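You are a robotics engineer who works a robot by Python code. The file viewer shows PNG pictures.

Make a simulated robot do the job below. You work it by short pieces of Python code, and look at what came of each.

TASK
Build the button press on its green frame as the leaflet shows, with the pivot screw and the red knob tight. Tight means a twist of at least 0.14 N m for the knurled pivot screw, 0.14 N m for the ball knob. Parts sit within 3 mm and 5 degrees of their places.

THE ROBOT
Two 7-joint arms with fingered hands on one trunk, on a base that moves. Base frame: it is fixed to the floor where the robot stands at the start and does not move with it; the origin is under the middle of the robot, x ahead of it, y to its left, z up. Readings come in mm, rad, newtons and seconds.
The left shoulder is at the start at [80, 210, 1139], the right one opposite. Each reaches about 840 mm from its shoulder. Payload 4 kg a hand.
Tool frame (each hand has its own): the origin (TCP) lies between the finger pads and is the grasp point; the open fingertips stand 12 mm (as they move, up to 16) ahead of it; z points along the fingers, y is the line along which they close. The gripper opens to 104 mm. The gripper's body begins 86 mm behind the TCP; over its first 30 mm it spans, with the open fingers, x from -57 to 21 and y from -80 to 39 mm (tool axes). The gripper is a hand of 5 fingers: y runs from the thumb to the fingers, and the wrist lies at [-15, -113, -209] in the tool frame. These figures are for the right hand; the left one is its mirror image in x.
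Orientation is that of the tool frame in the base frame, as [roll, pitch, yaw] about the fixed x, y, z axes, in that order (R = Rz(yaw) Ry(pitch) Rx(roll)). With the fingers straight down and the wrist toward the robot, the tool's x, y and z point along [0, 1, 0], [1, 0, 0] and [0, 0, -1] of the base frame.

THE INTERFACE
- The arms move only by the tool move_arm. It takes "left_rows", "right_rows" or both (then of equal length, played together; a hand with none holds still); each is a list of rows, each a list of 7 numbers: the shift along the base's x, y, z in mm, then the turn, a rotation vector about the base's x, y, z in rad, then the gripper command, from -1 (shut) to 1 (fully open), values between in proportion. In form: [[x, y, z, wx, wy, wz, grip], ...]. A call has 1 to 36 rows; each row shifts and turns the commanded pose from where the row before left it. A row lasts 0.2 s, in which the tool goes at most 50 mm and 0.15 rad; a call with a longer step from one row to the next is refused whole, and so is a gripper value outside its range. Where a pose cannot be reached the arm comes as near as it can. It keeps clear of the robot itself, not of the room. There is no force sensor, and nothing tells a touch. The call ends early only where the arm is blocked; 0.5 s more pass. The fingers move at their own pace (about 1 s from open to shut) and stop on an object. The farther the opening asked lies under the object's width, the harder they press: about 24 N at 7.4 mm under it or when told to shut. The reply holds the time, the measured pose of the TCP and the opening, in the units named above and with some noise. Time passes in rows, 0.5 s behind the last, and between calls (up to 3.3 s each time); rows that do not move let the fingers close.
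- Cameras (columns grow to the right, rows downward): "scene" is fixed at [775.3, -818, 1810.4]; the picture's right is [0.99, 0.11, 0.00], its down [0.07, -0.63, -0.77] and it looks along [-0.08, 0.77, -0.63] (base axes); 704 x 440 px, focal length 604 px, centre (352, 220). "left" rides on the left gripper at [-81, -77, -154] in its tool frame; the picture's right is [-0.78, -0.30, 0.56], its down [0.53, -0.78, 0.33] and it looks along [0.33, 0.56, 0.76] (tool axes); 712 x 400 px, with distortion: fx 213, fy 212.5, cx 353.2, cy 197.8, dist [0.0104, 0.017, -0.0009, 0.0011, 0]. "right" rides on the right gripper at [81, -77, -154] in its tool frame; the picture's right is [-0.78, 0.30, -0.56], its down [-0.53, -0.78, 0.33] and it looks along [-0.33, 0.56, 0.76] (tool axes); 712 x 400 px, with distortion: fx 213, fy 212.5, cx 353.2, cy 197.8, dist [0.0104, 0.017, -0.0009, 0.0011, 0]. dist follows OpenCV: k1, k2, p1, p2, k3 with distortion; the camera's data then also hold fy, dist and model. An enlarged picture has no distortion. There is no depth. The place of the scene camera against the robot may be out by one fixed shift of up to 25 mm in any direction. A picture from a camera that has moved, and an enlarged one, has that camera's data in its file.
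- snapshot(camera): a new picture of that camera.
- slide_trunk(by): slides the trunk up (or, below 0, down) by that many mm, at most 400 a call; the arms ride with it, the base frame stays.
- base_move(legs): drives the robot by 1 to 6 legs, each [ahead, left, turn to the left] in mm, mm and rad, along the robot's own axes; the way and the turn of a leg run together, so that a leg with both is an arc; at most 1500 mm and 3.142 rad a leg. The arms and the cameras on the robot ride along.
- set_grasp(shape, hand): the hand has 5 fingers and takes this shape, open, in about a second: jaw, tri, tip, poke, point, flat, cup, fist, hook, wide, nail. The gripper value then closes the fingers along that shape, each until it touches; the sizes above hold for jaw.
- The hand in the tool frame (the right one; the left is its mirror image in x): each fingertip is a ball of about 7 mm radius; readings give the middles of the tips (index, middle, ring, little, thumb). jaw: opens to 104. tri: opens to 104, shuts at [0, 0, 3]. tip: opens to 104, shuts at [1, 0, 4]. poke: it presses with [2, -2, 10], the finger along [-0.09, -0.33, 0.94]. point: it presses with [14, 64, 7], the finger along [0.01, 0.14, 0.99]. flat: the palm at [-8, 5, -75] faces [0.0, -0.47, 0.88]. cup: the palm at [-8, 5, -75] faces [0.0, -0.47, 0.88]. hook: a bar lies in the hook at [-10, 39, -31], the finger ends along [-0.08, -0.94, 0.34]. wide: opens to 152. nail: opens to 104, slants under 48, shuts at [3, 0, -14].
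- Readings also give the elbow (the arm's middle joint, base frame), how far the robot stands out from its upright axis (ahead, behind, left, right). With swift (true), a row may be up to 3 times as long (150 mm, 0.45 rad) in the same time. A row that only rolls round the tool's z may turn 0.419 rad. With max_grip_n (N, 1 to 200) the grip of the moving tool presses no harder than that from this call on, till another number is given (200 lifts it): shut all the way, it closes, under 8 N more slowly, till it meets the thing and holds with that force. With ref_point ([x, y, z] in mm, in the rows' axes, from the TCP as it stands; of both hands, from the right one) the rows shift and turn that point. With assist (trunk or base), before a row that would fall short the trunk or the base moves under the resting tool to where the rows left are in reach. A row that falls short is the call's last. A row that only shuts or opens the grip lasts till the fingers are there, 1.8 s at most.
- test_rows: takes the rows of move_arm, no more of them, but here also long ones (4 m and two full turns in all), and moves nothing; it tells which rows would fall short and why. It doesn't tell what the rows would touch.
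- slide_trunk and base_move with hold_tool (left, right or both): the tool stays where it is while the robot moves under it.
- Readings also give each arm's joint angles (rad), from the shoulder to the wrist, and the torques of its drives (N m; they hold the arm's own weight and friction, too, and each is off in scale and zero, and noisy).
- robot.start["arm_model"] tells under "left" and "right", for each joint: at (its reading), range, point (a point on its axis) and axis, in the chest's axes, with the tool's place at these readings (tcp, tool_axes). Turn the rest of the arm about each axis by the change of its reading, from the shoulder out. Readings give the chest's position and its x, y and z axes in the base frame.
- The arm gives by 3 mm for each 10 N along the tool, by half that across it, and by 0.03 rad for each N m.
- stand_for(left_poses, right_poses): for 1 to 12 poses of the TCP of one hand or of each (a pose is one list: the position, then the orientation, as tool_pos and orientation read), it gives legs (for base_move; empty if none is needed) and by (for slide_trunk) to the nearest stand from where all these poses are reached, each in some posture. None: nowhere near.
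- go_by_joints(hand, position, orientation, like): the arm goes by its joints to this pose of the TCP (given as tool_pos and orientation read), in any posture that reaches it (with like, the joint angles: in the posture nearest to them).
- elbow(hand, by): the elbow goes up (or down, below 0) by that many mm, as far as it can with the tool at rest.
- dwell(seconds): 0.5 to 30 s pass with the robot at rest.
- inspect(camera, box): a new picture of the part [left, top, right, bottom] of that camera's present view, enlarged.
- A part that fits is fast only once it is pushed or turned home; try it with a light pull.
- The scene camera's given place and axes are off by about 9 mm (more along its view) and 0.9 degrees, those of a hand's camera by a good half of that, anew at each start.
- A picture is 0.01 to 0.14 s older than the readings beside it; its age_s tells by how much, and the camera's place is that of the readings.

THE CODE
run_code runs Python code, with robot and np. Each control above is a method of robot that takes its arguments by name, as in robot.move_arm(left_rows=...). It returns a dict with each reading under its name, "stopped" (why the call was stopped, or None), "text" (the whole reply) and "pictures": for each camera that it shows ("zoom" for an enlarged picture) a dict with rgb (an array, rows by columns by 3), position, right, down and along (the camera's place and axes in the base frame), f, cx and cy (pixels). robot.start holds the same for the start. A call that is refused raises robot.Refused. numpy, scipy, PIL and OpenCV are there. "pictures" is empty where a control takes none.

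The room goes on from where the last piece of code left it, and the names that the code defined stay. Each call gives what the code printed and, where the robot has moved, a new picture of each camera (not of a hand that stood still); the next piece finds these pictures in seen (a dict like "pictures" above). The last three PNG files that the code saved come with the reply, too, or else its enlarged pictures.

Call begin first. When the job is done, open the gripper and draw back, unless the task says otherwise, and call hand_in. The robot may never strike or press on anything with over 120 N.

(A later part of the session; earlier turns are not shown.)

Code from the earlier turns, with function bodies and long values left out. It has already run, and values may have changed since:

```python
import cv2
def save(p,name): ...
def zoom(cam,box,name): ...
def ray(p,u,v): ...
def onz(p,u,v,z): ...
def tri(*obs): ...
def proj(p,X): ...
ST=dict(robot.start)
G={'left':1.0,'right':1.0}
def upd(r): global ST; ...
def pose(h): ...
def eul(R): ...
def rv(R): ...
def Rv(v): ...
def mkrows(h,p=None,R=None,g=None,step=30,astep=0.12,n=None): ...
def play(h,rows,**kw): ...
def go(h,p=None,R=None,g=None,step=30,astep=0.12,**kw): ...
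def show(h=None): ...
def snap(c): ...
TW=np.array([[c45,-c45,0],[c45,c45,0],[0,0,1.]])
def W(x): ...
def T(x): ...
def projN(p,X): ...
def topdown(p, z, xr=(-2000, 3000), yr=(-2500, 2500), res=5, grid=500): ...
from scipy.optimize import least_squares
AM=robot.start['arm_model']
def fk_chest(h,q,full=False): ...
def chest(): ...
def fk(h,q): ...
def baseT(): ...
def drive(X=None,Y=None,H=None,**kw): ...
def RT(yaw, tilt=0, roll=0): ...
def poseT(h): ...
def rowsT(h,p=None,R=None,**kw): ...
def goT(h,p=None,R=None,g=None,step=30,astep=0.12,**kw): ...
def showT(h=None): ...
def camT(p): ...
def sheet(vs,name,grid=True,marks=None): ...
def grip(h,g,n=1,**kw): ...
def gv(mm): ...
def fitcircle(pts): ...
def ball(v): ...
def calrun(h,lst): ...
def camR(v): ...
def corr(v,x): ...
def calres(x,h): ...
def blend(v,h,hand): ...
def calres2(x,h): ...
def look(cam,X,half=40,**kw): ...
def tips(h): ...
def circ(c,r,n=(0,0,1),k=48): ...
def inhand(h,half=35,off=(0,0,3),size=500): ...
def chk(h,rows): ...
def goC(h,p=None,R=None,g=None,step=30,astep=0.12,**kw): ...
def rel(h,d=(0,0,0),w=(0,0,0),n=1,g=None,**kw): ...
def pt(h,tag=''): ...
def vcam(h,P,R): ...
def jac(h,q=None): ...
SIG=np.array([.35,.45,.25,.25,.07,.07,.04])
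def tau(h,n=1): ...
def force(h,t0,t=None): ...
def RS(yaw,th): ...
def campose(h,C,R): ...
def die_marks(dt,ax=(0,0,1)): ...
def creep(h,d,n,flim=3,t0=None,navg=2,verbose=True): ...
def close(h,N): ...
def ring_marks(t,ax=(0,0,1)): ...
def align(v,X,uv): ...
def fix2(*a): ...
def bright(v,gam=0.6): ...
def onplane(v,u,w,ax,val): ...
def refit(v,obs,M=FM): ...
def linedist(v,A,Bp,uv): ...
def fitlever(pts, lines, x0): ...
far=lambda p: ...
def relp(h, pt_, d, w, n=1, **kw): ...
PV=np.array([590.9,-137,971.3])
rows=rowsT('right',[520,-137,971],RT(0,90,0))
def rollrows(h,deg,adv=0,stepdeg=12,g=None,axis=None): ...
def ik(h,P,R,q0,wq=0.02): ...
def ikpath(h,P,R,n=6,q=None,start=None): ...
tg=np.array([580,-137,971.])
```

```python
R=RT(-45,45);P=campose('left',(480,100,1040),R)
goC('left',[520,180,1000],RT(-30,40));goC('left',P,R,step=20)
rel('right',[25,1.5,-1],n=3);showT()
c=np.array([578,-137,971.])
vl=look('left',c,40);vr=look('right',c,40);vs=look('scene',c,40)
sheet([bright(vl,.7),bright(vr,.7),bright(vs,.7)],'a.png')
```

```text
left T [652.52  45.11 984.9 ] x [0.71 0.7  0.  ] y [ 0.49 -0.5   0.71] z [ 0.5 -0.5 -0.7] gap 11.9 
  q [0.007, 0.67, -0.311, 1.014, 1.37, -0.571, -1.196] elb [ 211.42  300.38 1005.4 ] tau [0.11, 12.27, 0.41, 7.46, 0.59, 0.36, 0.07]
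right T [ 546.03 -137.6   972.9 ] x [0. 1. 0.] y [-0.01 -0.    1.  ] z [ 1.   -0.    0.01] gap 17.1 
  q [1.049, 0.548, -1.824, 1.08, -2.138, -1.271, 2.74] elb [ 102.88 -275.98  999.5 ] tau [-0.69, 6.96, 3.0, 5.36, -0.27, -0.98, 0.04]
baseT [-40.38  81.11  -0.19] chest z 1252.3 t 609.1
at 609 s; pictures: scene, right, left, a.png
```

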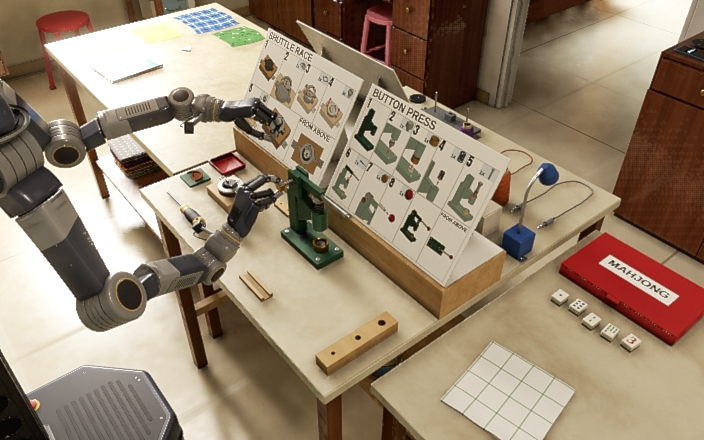

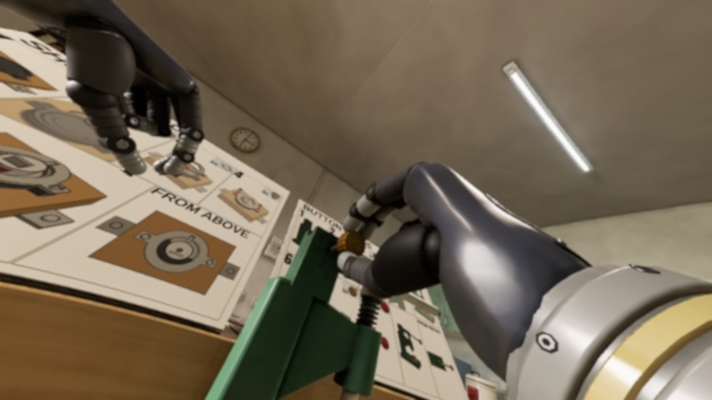

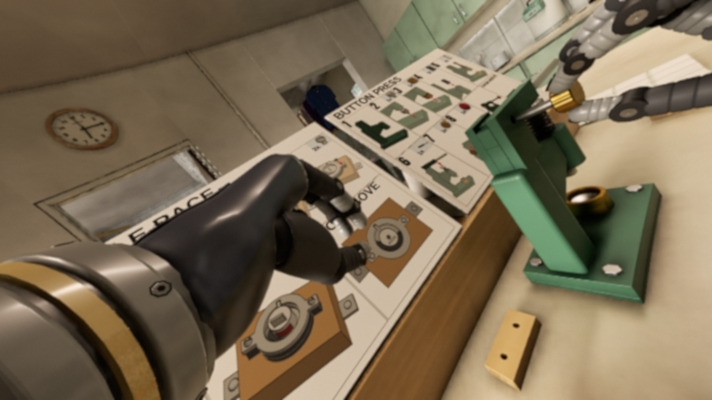

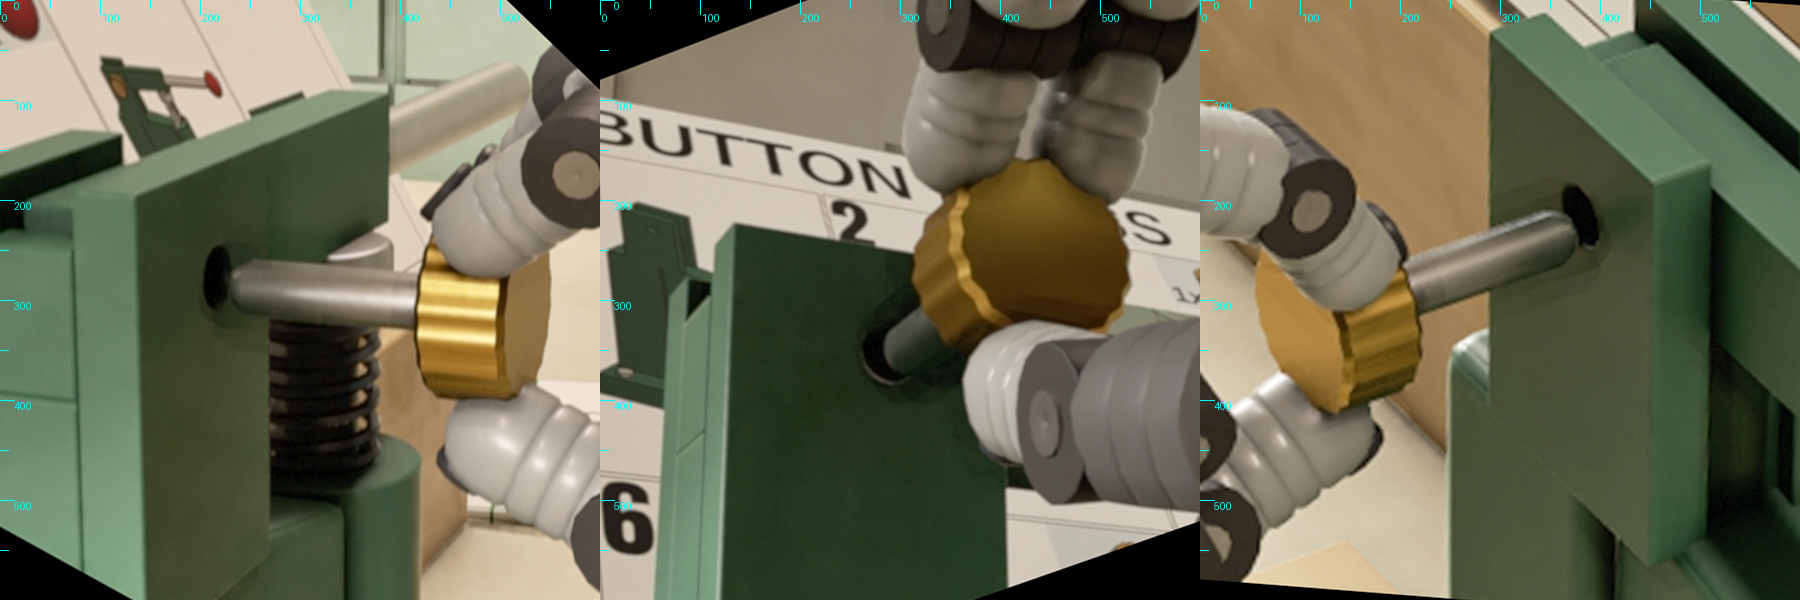

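```python
al=refit(vl,dict(piv=(217,278),nOL=(135,198),nOR=(389,92),nIL=(73,194),nIR=(331,90),fIR=(122,133),fOR=(71,130)))
ar=align(refit(vr,dict(piv=(288,358),nOL=(136,224))),PV,(288,358))
as_=refit(vs,dict(piv=(381,218),nOL=(291,29),nIL=(341,12),nOR=(453,183),nIR=(510,162)))
al=align(al,PV,(217,278));as_=align(as_,PV,(381,218))
def fitaxis(lines,X0=590.9):
    def res(x):
        A=np.array([X0,x[0],x[1]]);Bq=A+30*np.array([-1,-x[2],-x[3]])
        return [linedist(v,A,Bq,uv) for v,uv in lines]
    o=least_squares(res,[-137,971,0,0]);print('at the cheek',o.x[:2]-PV[1:],'slope deg',np.degrees(o.x[2:]),o.fun);return o.x
xa=fitaxis([(al,(260,288.5)),(al,(413,299)),(as_,(219,284.5)),(as_,(357.5,236)),(ar,(305,356.5)),(ar,(338.5,327.5))])
print(tri((al,234,287),(as_,372,231)),tri((al,524,313),(as_,98,330),(ar,440,250)))
for dg in(-170,):
    print(dg,robot.test_rows(right_rows=rollrows('right',dg,0,8))['text'][:420])
```

```text
refit [ 47.13 -22.86  51.68] [-0.75 -4.09  1.2 ] [ 60.18  20.42   9.26  -7.8  -43.41  21.87 -15.77  -8.12 -61.5   21.65  34.43 -24.65  15.95 -23.67]
refit [-1.97  0.25 -0.77] [ 0.11 -0.3  -0.83] [ 1.78 -1.94 -1.81  1.95]
refit [ 0.43  0.96 -0.34] [ 0.02 -0.03 -0.01] [ 0.39 -3.43 -4.12  1.77  2.75 -0.96  0.2   1.08  0.78  1.54]
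at the cheek [-0.69 -0.97] slope deg [-0.43 -0.49] [-0.   -0.04 -1.46 -0.54  0.66 -2.63]
(array([ 589.23, -137.55,  970.26]), array([0.13, 0.13])) (array([ 551.6 , -136.29,  970.71]), array([6.8 , 4.66, 4.07]))
-170 every row is in reach
right fingertips at the last pose, as now bent (base frame): [[488.0, 287.0, 956.0], [477.0, 299.0, 958.0], [419.0, 260.0, 978.0], [408.0, 265.0, 981.0], [486.0, 290.0, 987.0]]
at 609 s; pictures: scene
```

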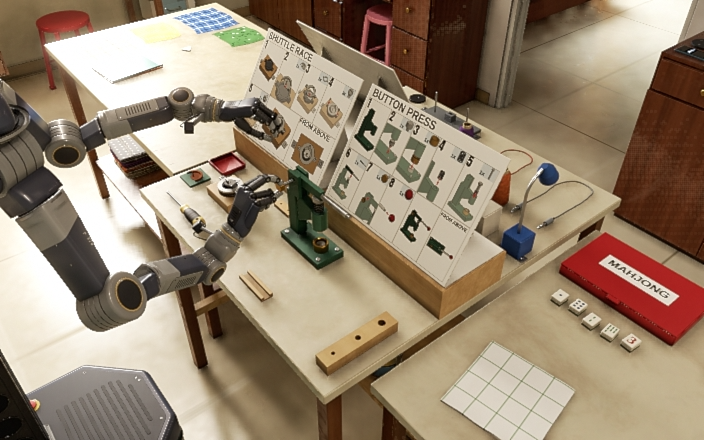

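```python
al=align(refit(vl,dict(piv=(217,278),nOL=(135,198),nIL=(73,194),fIR=(122,133),fOR=(71,130))),PV,(217,278))
xa=fitaxis([(al,(260,288.5)),(al,(413,299)),(as_,(219,284.5)),(as_,(357.5,236)),(ar,(305,356.5)),(ar,(338.5,327.5))])
tp=tri((al,234,287),(as_,372,231));hd=tri((al,524,313),(as_,98,330),(ar,440,250));print(tp,hd)
A=np.array([590.9,xa[0],xa[1]]);u=np.array([1,xa[2],xa[3]]);u/=np.linalg.norm(u)
sheet([bright(al,.7),bright(ar,.7),bright(as_,.7)],'a.png',marks=[circ(A-u*6,3.8,u),circ(A-u*30,12,u),circ(A-u*41,11.5,u),circ(PV,4.4,[1,0,0])])
```

```text
refit [-2.58  2.24 -1.04] [0.16 0.26 0.09] [ 0.59 -0.13  0.3   0.67 -1.7  -0.63  2.01  0.44 -1.08 -0.33]
at the cheek [-0.43 -1.18] slope deg [ 0.71 -1.43] [-0.02 -0.04 -1.44 -0.55  0.71 -2.65]
(array([ 588.87, -137.78,  970.18]), array([0.2, 0.2])) (array([ 546.76, -137.43,  970.69]), array([0.71, 0.73, 0.78]))
at 609 s; pictures: a.png
```

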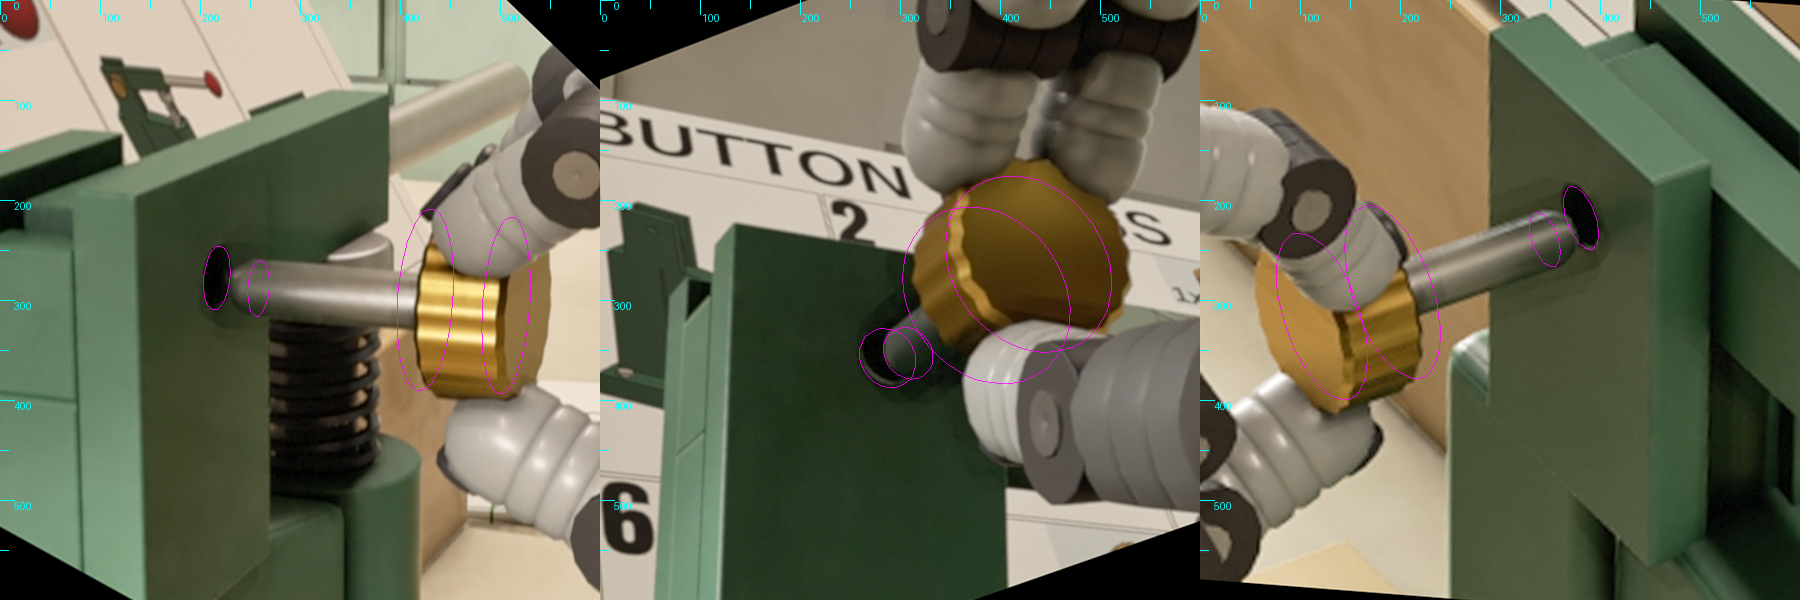

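```python
relp('right',tp[0],[0,0.6,1.1],[0,-np.radians(1.0),0]);rel('right',[0.7,0,0])
vl=look('left',c,40);vs=look('scene',c,40);sheet([bright(vl,.7),bright(vs,.7)],'a.png',marks=None)
t0,n,f=creep('right',[1.5,0,0],8,flim=3)
vl=look('left',c,40);vs=look('scene',c,40);sheet([bright(vl,.7),bright(vs,.7)],'b.png',marks=None)
```

```text
1 [ 547.87 -136.61  970.9 ] [0.84 0.14 0.23]
2 [ 548.43 -137.18  970.1 ] [-1.19 -0.05  0.28]
3 [ 549.85 -137.32  970.5 ] [-1.33 -0.1   0.62]
4 [ 551.76 -135.98  970.5 ] [-0.71 -0.08  0.96]
5 [ 554.8  -135.91  971.  ] [-0.55 -0.04  0.83]
6 [ 555.79 -135.34  972.2 ] [-0.38 -0.16  0.77]
7 [ 558.4  -135.69  971.3 ] [-0.52 -0.19  0.65]
8 [ 559.04 -135.34  970.8 ] [-1.41 -0.33  0.92]
at 619 s; pictures: scene, right, a.png, b.png
```

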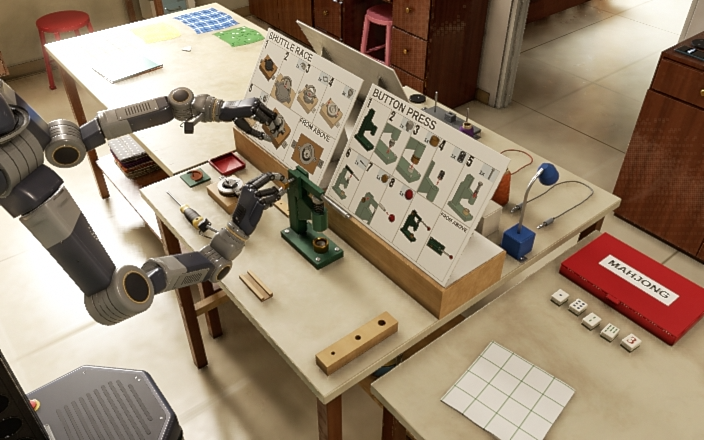

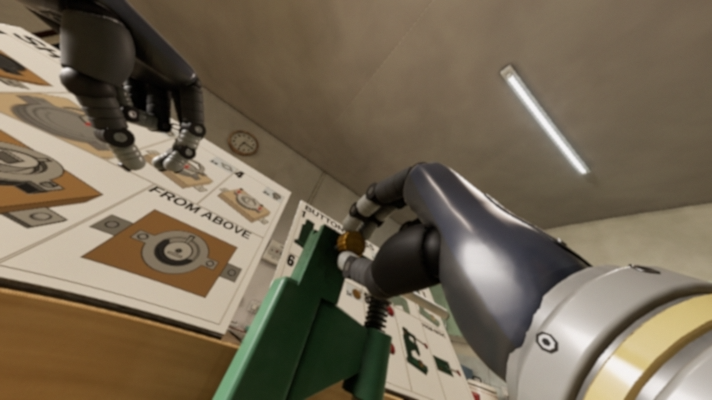

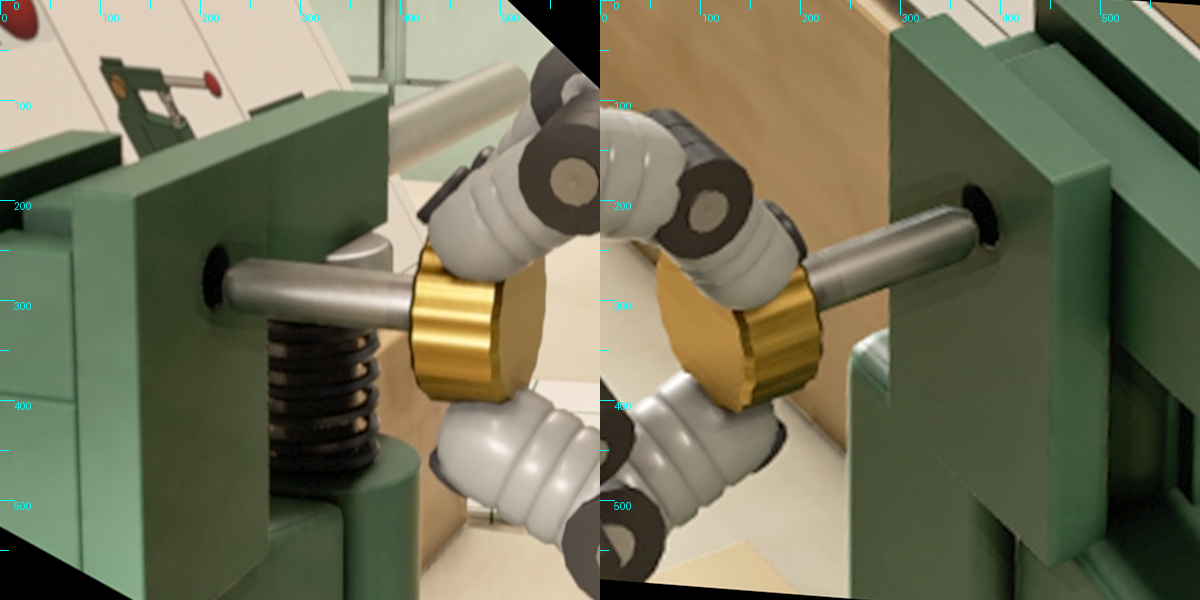

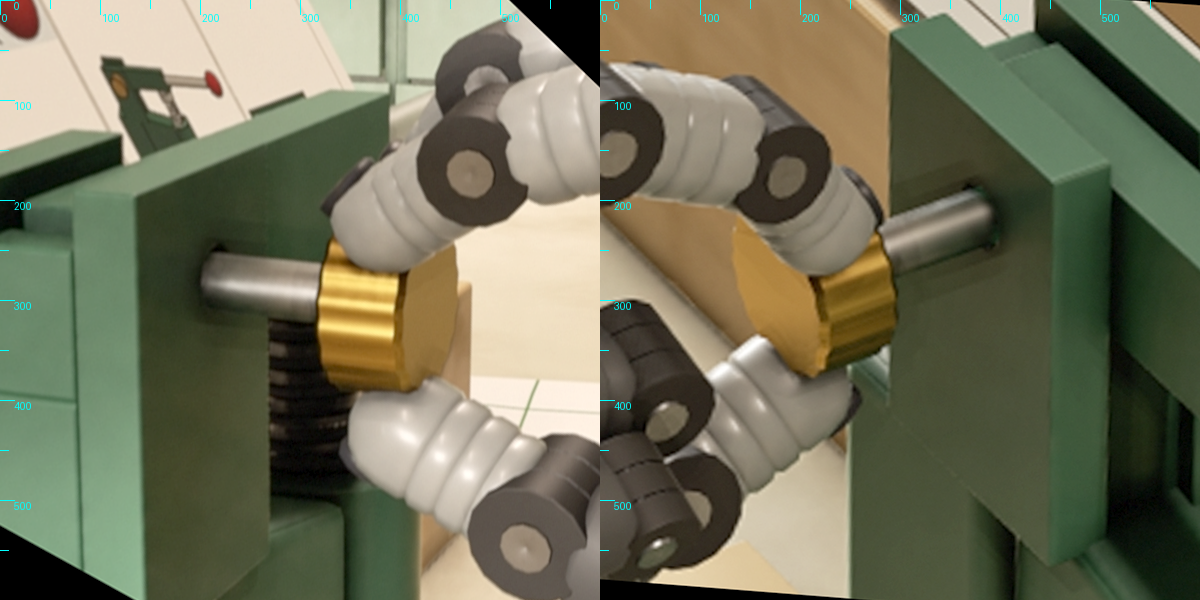

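```python
rel('right',[0,0,0.4])
t0,n,f=creep('right',[1.5,0,0],13,flim=3.5,t0=t0)
c=np.array([582,-137,971.])
vl=look('left',c,30);vs=look('scene',c,30);sheet([bright(vl,.7),bright(vs,.7)],'a.png',marks=None)
```

```text
1 [ 561.09 -135.55  970.4 ] [-0.35 -0.34  1.  ]
2 [ 561.51 -135.41  971.9 ] [-1.14  0.    0.22]
3 [ 563.35 -134.99  971.4 ] [-0.83 -0.13 -0.01]
4 [ 563.92 -135.84  970.6 ] [-1.53 -0.    1.4 ]
5 [ 568.23 -137.32  970.8 ] [-0.99 -0.05  1.03]
6 [ 567.95 -135.91  969.6 ] [-1.22  0.21  0.37]
7 [ 569.65 -135.62  971.4 ] [-2.62  0.09  0.82]
8 [ 571.84 -135.98  970.  ] [-1.68 -0.25  2.6 ]
9 [ 571.7 -136.4  969.9] [-2.4  -0.64  2.25]
10 [ 571.91 -136.33  970.  ] [-5.03 -0.86  1.  ]
at 630 s; pictures: scene, right, a.png
```

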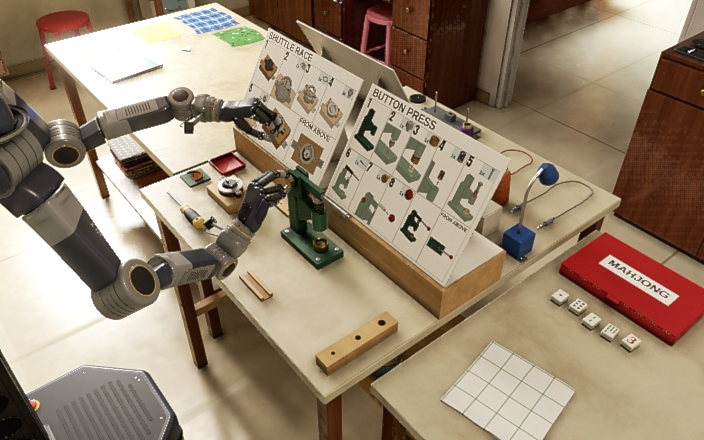

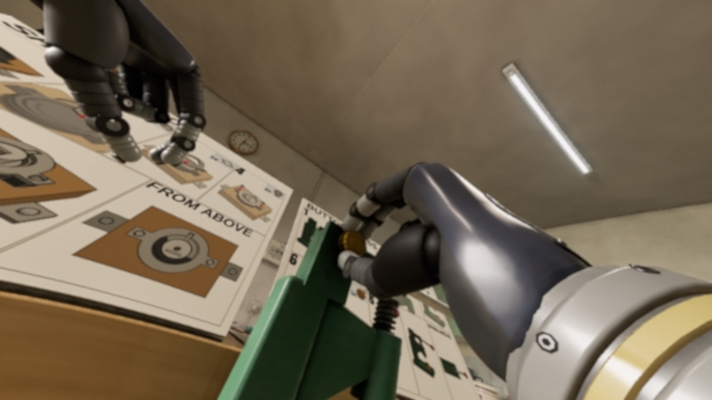

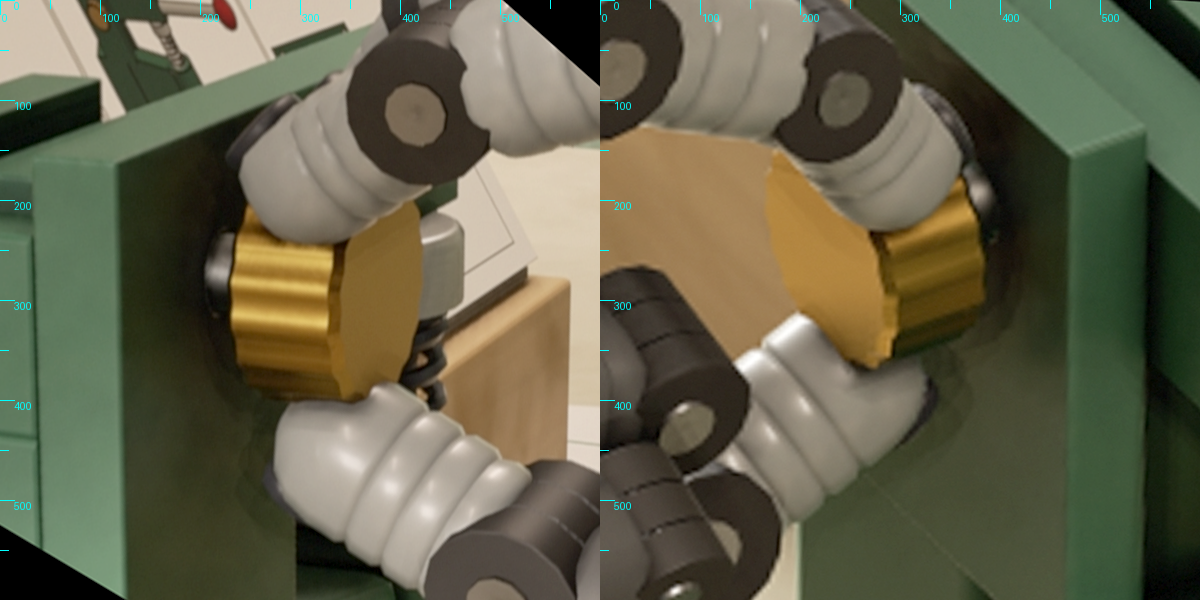

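```python
rel('right',[-1.5,0,0.3]);grip('right',gv(44));upd(robot.dwell(seconds=0.6))
goT('right',None,RT(0,90,0));showT('right')
def hz(h='right',box=(318,212,388,272)):
    p=robot.inspect(camera=h,box=list(box))['pictures']['zoom'];return p
def views(c,half=30):
    return [bright(look('left',c,half,size=500),.7),bright(look('scene',c,half,size=500),.7)]
out=[];Z=[]
def rec():
    p=hz();Z.append(p);P,R=poseT('right');print(P,R[:,2],ST['right_joint angles'],ST['right_joint torques'])
rec();V0=views(c)
for i in range(3):
    play('right',rollrows('right',-50,0,10,axis=[1,0,0]));rec()
V1=views(c)
sheet(V0+V1,'a.png');sheet([bright(z,.7) for z in Z[:2]],'b.png');sheet([bright(z,.7) for z in Z[2:]],'c.png')
```

```text
right T [ 572.54 -136.12  970.9 ] x [-0.01  1.    0.  ] y [-0. -0.  1.] z [1.   0.01 0.  ] gap 44.3 
  q [0.897, 0.586, -1.723, 0.983, -2.089, -1.274, 2.773] elb [ 127.35 -273.72 1002.3 ] tau [-0.21, 8.97, 2.55, 4.81, -0.29, -0.86, 0.12]
baseT [-40.38  81.11  -0.19] chest z 1252.3 t 633.0
[ 572.54 -136.12  970.9 ] [1.   0.01 0.  ] [0.897, 0.586, -1.723, 0.983, -2.089, -1.274, 2.773] [-0.21, 8.97, 2.55, 4.81, -0.29, -0.86, 0.12]
[ 572.47 -136.47  970.8 ] [ 1.  0. -0.] [1.121, 0.827, -1.936, 1.15, -2.409, -0.953, 2.344] [-0.86, 9.81, 4.24, 4.29, 0.38, -1.13, 0.17]
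[ 572.4  -135.69  971.1 ] [ 1. -0. -0.] [1.173, 1.127, -2.023, 1.461, -2.416, -0.377, 1.792] [0.31, 10.61, 4.99, 3.48, 0.32, -1.27, 0.18]
[ 572.05 -136.47  971.2 ] [ 1.  0. -0.] [1.115, 1.091, -1.819, 1.684, -2.683, 0.478, 1.333] [-0.11, 9.57, 5.04, 3.6, -0.3, -0.81, 0.11]
at 637 s; pictures: scene, right, a.png, b.png, c.png
```

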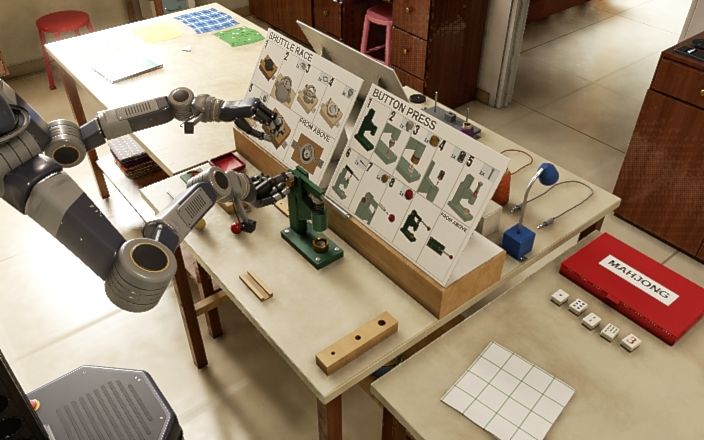

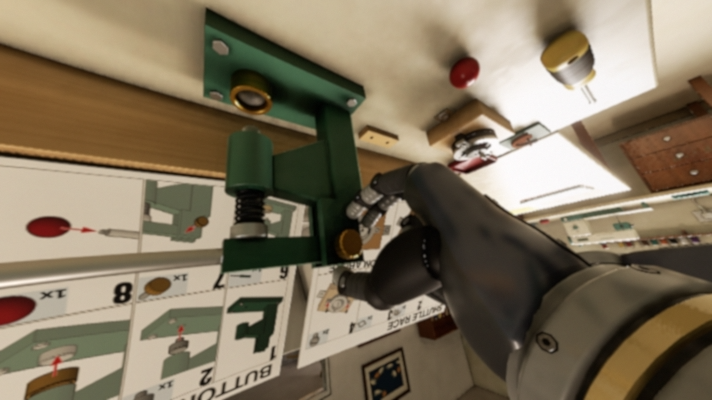

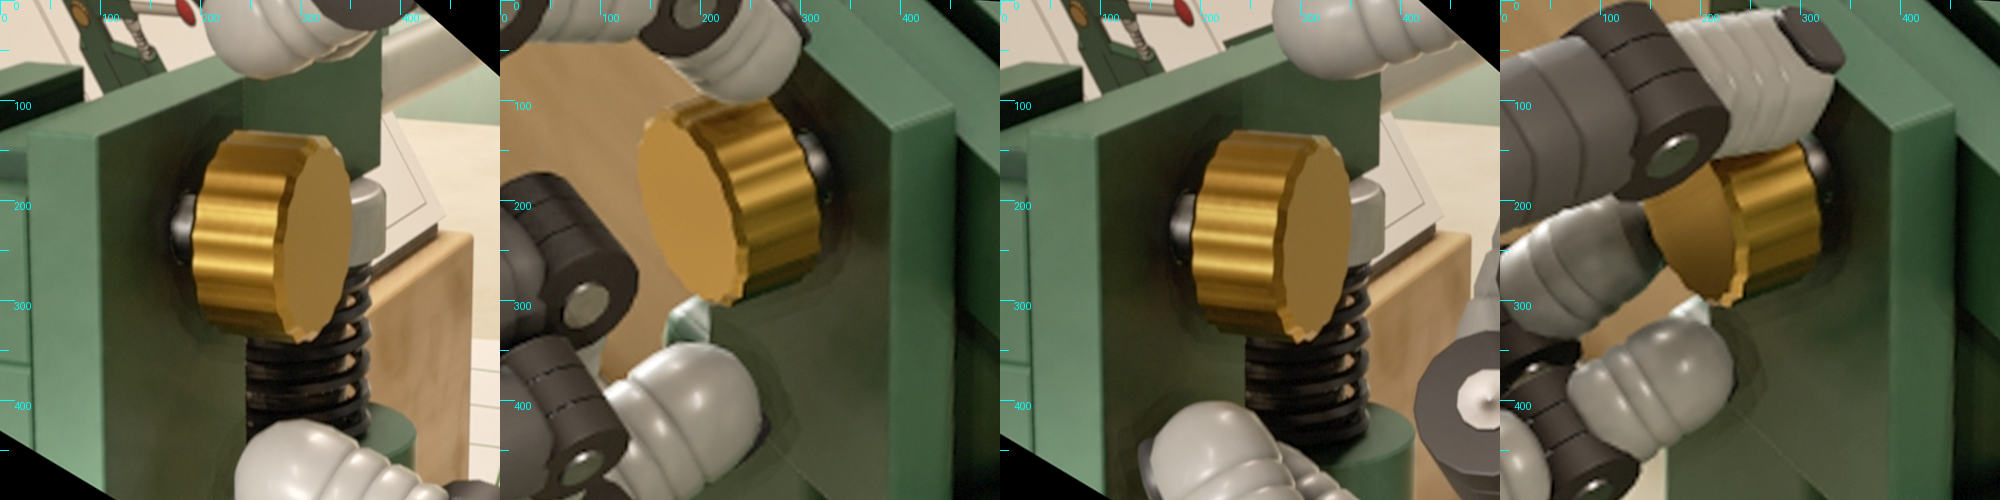

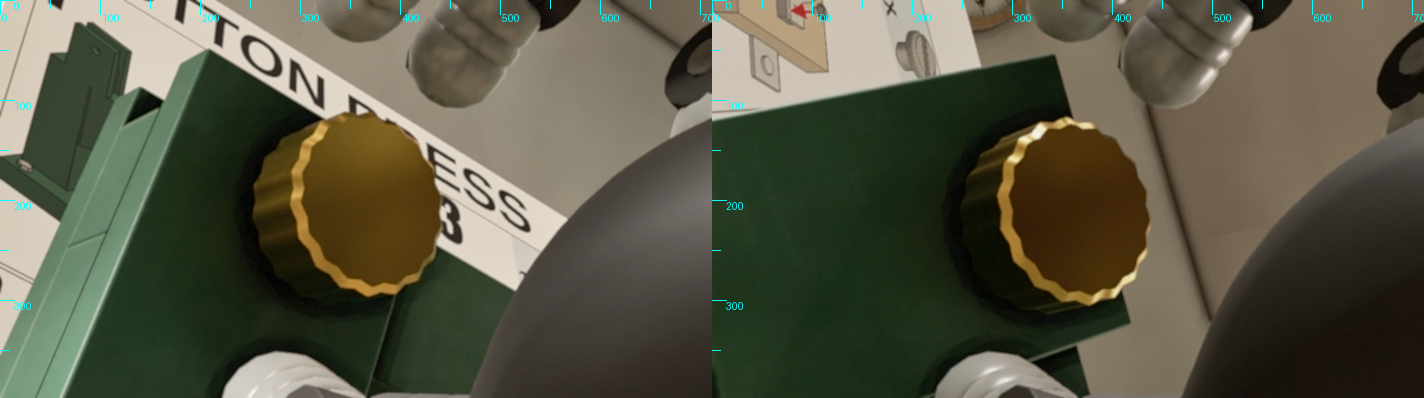

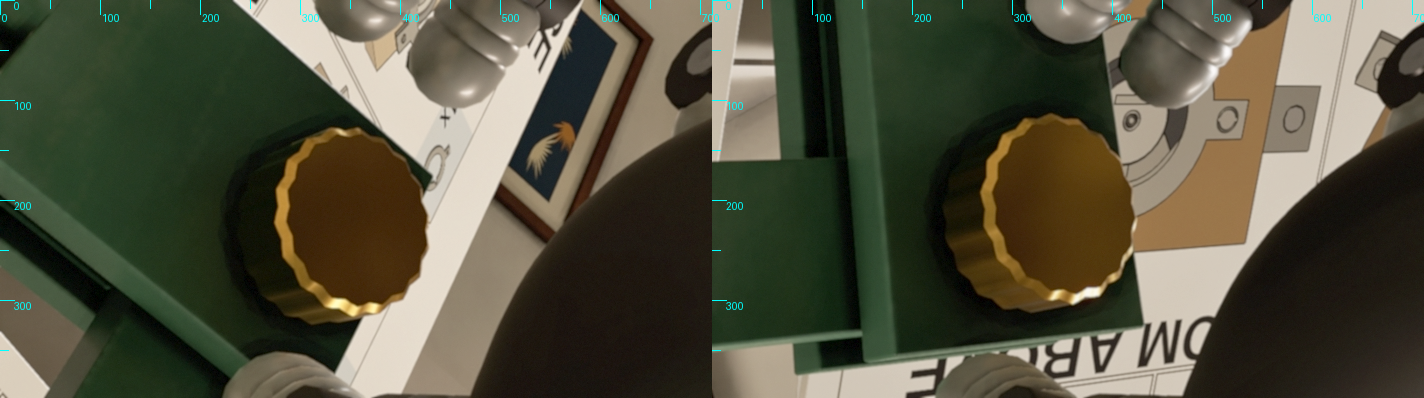

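```python
def wrench(h,t0,t=None):
    t=tau(h) if t is None else t
    J=jac(h);A=-J.T/SIG[:,None];reg=np.diag([1/20,1/20,1/20,1/1.,1/1.,1/1.])
    return np.linalg.lstsq(np.r_[A,reg],np.r_[(t-t0)/SIG,np.zeros(6)],rcond=None)[0]
t0=tau('right',2);close('right',10);print(wrench('right',t0,tau('right',2)))
rel('right',[1.8,0,0]);print(wrench('right',t0,tau('right',2)))
Va=views(c)
LOG=[]
for i in range(5):
    play('right',rollrows('right',30,0.15,10,axis=[1,0,0]));print(poseT('right')[0],ST['right_joint angles'],ST['right_joint torques'],ST['right_finger_gap'])
Vb=views(c)
sheet(Va+Vb,'a.png')
```

```text
gap 16.7 [[9.0, 13.2, 3.8], [-8.7, 11.7, 3.4], [-24.5, -4.2, -66.1], [-36.4, -5.8, -70.4], [0.2, -19.1, 2.7]]
[-0.76 -2.19  1.65  0.06 -0.23 -0.09]
[-3.29 -2.41  2.85  0.04 -0.27 -0.16]
[ 572.33 -136.75  971.3 ] [1.161, 1.169, -1.962, 1.567, -2.218, -0.047, 1.353] [-2.31, 9.41, 4.57, 3.12, 0.21, -1.13, 0.19] 15.3
[ 572.19 -136.9   971.6 ] [1.098, 1.192, -2.15, 1.393, -2.142, -0.616, 1.763] [-1.33, 9.64, 3.96, 3.18, 0.16, -0.67, 0.23] 15.4
[ 573.75 -137.04  972.3 ] [1.047, 1.038, -2.147, 1.208, -2.114, -0.981, 2.115] [-2.46, 8.44, 2.89, 2.95, -0.12, -0.23, 0.39] 15.4
[ 573.75 -137.6   972.1 ] [0.958, 0.859, -2.058, 1.051, -2.007, -1.244, 2.435] [-3.07, 7.69, 1.89, 3.07, -0.62, 0.19, 0.31] 15.6
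[ 572.97 -137.67  971.9 ] [0.841, 0.703, -1.899, 0.976, -1.854, -1.388, 2.716] [-2.84, 7.61, 1.66, 4.18, -0.74, 0.26, 0.24] 16.0
at 647 s; pictures: scene, right, a.png
```

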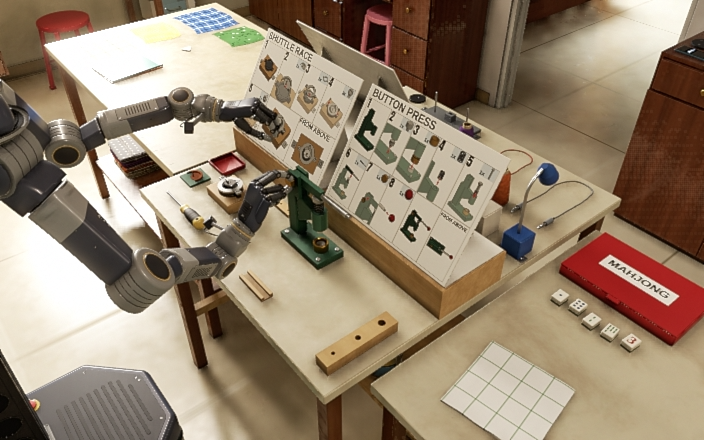

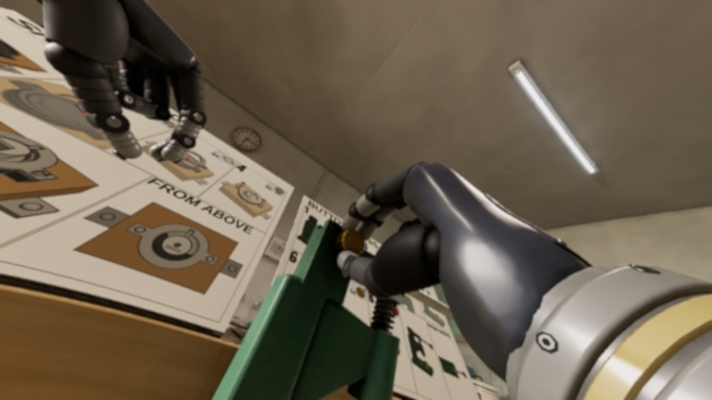

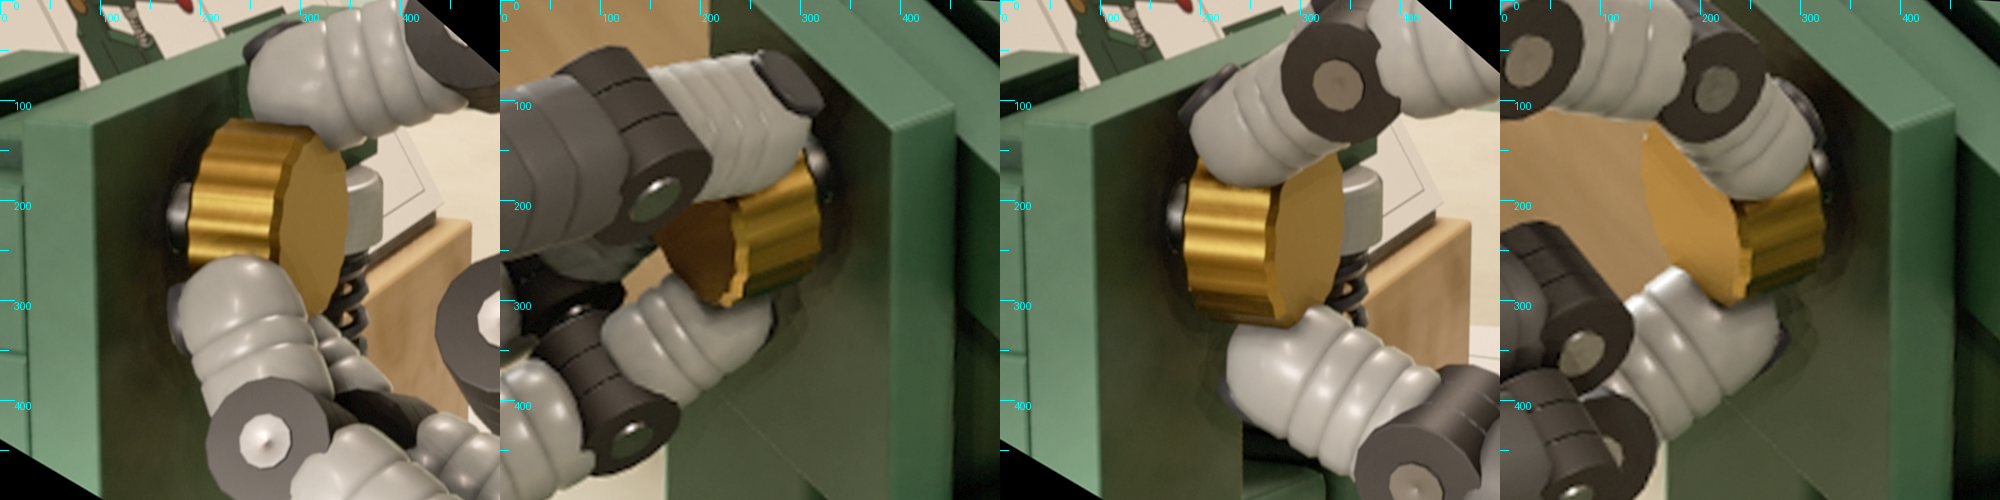

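```python
def headx():
    v=look('scene',np.array([582,-137,971.]),30,size=500);im=cv2.GaussianBlur(v['rgb'].astype(np.float32),(0,0),1)
    m=(im[...,0]>im[...,1]*1.08+3)&(im[...,2]<0.55*im[...,0])
    xs=[np.where(m[y,260:400])[0].max()+260 for y in range(225,265) if m[y,260:400].any()]
    return (np.mean(xs) if xs else np.nan),v
def stroke(N=10,deg=150,adv=0.52,pre=0.5):
    grip('right',gv(42));upd(robot.dwell(seconds=0.5))
    hx,v=headx();tb=tau('right',2);z0=hz()
    play('right',rollrows('right',-deg,0,12,axis=[1,0,0]))
    close_q('right',N)
    rows=rollrows('right',deg,adv,8,axis=[1,0,0]);play('right',rows)
    te=tau('right',2)
    print('head px %.1f'%hx,'P',poseT('right')[0],'x',poseT('right')[1][:,0],'q',ST['right_joint angles'],'gap',ST['right_finger_gap'],'wrench',wrench('right',tb,te))
    return v,z0
def close_q(h,N):
    grip(h,-1,max_grip_n=N);g0=ST[h+'_finger_gap']
    for i in range(5):
        upd(robot.dwell(seconds=0.7));g=ST[h+'_finger_gap']
        if abs(g-g0)<1.5: break
        g0=g
rel('right',[-1.3,0,0])
R_=[stroke() for i in range(3)]
sheet([bright(r[0],.7) for r in R_]+views(c)[:1],'a.png');sheet([bright(r[1],.7) for r in R_],'b.png')
```

```text
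head px 321.2 P [ 573.04 -138.45  972.1 ] x [-0.  1.  0.] q [0.831, 0.723, -1.932, 0.977, -1.812, -1.41, 2.717] gap 14.5 wrench [-3.5  -3.78  6.55 -0.18  0.66  0.14]
head px 326.4 P [ 573.11 -137.96  973.8 ] x [-0.  1. -0.] q [0.813, 0.756, -1.983, 0.976, -1.751, -1.443, 2.71] gap 13.7 wrench [-1.51 -2.91  3.63 -0.02 -0.01 -0.  ]
head px 328.9 P [ 572.76 -139.3   972.7 ] x [-0.  1. -0.] q [0.803, 0.778, -2.023, 0.976, -1.705, -1.466, 2.707] gap 14.2 wrench [ 0.95 -3.09  4.92 -0.06  0.39  0.01]
at 686 s; pictures: scene, a.png
```

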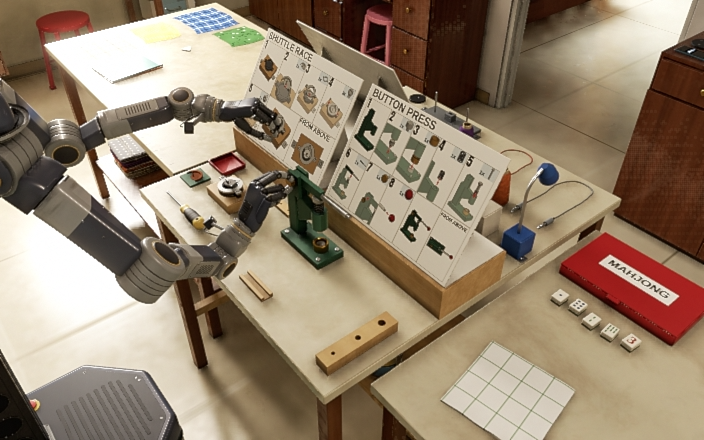

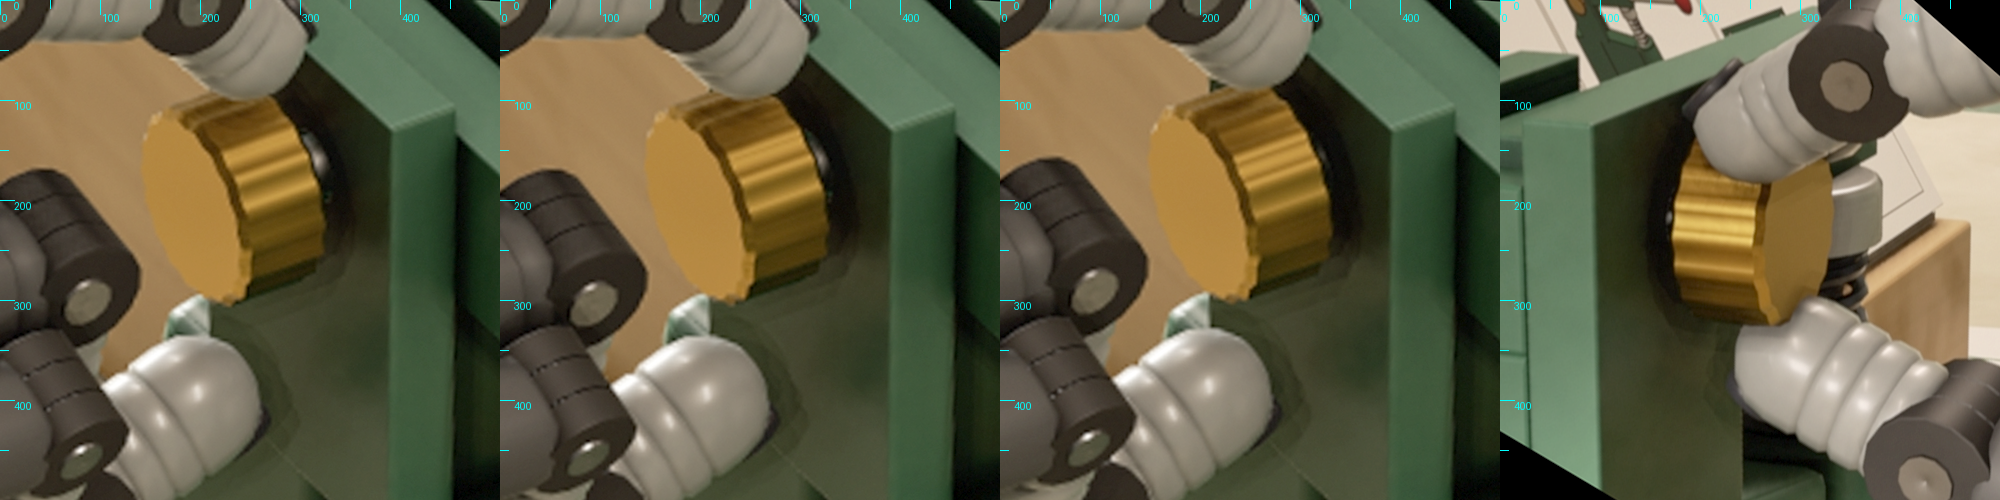

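```python
sheet([bright(r[1],.7) for r in R_[1:]],'c.png')
v=R_[0][0]
vv=align(v,[590.9,-154.8,987],(391,130))
print('px at zero gap',max(proj(vv,p)[0] for p in circ(PV,12,[1,0,0])))
R_=[stroke() for i in range(3)]
sheet([bright(r[0],.7) for r in R_]+views(c)[:1],'a.png');sheet([bright(r[1],.7) for r in R_[1:]],'b.png')
```

```text
px at zero gap 364.2213319925554
head px 331.7 P [ 573.75 -139.72  974.5 ] x [ 0.01  1.   -0.01] q [0.808, 0.78, -2.018, 0.983, -1.709, -1.461, 2.698] gap 15.8 wrench [ 0.69 -3.7   3.51 -0.11  0.19  0.06]
head px 334.2 P [ 572.47 -139.3   972.7 ] x [ 0.  1. -0.] q [0.684, 0.265, -0.881, 0.983, 0.304, 1.066, -0.096] gap 14.3 wrench [16.89 -8.69 -3.72 -1.04 -1.52  2.1 ]
head px 336.6 P [ 572.19 -141.    972.5 ] x [ 0.01  1.   -0.01] q [0.686, 0.272, -0.892, 0.976, 0.311, 1.073, -0.101] gap 14.1 wrench [-0.2  -4.11  4.17 -0.04  0.11 -0.  ]
at 726 s; pictures: scene, right, c.png, a.png, b.png
```

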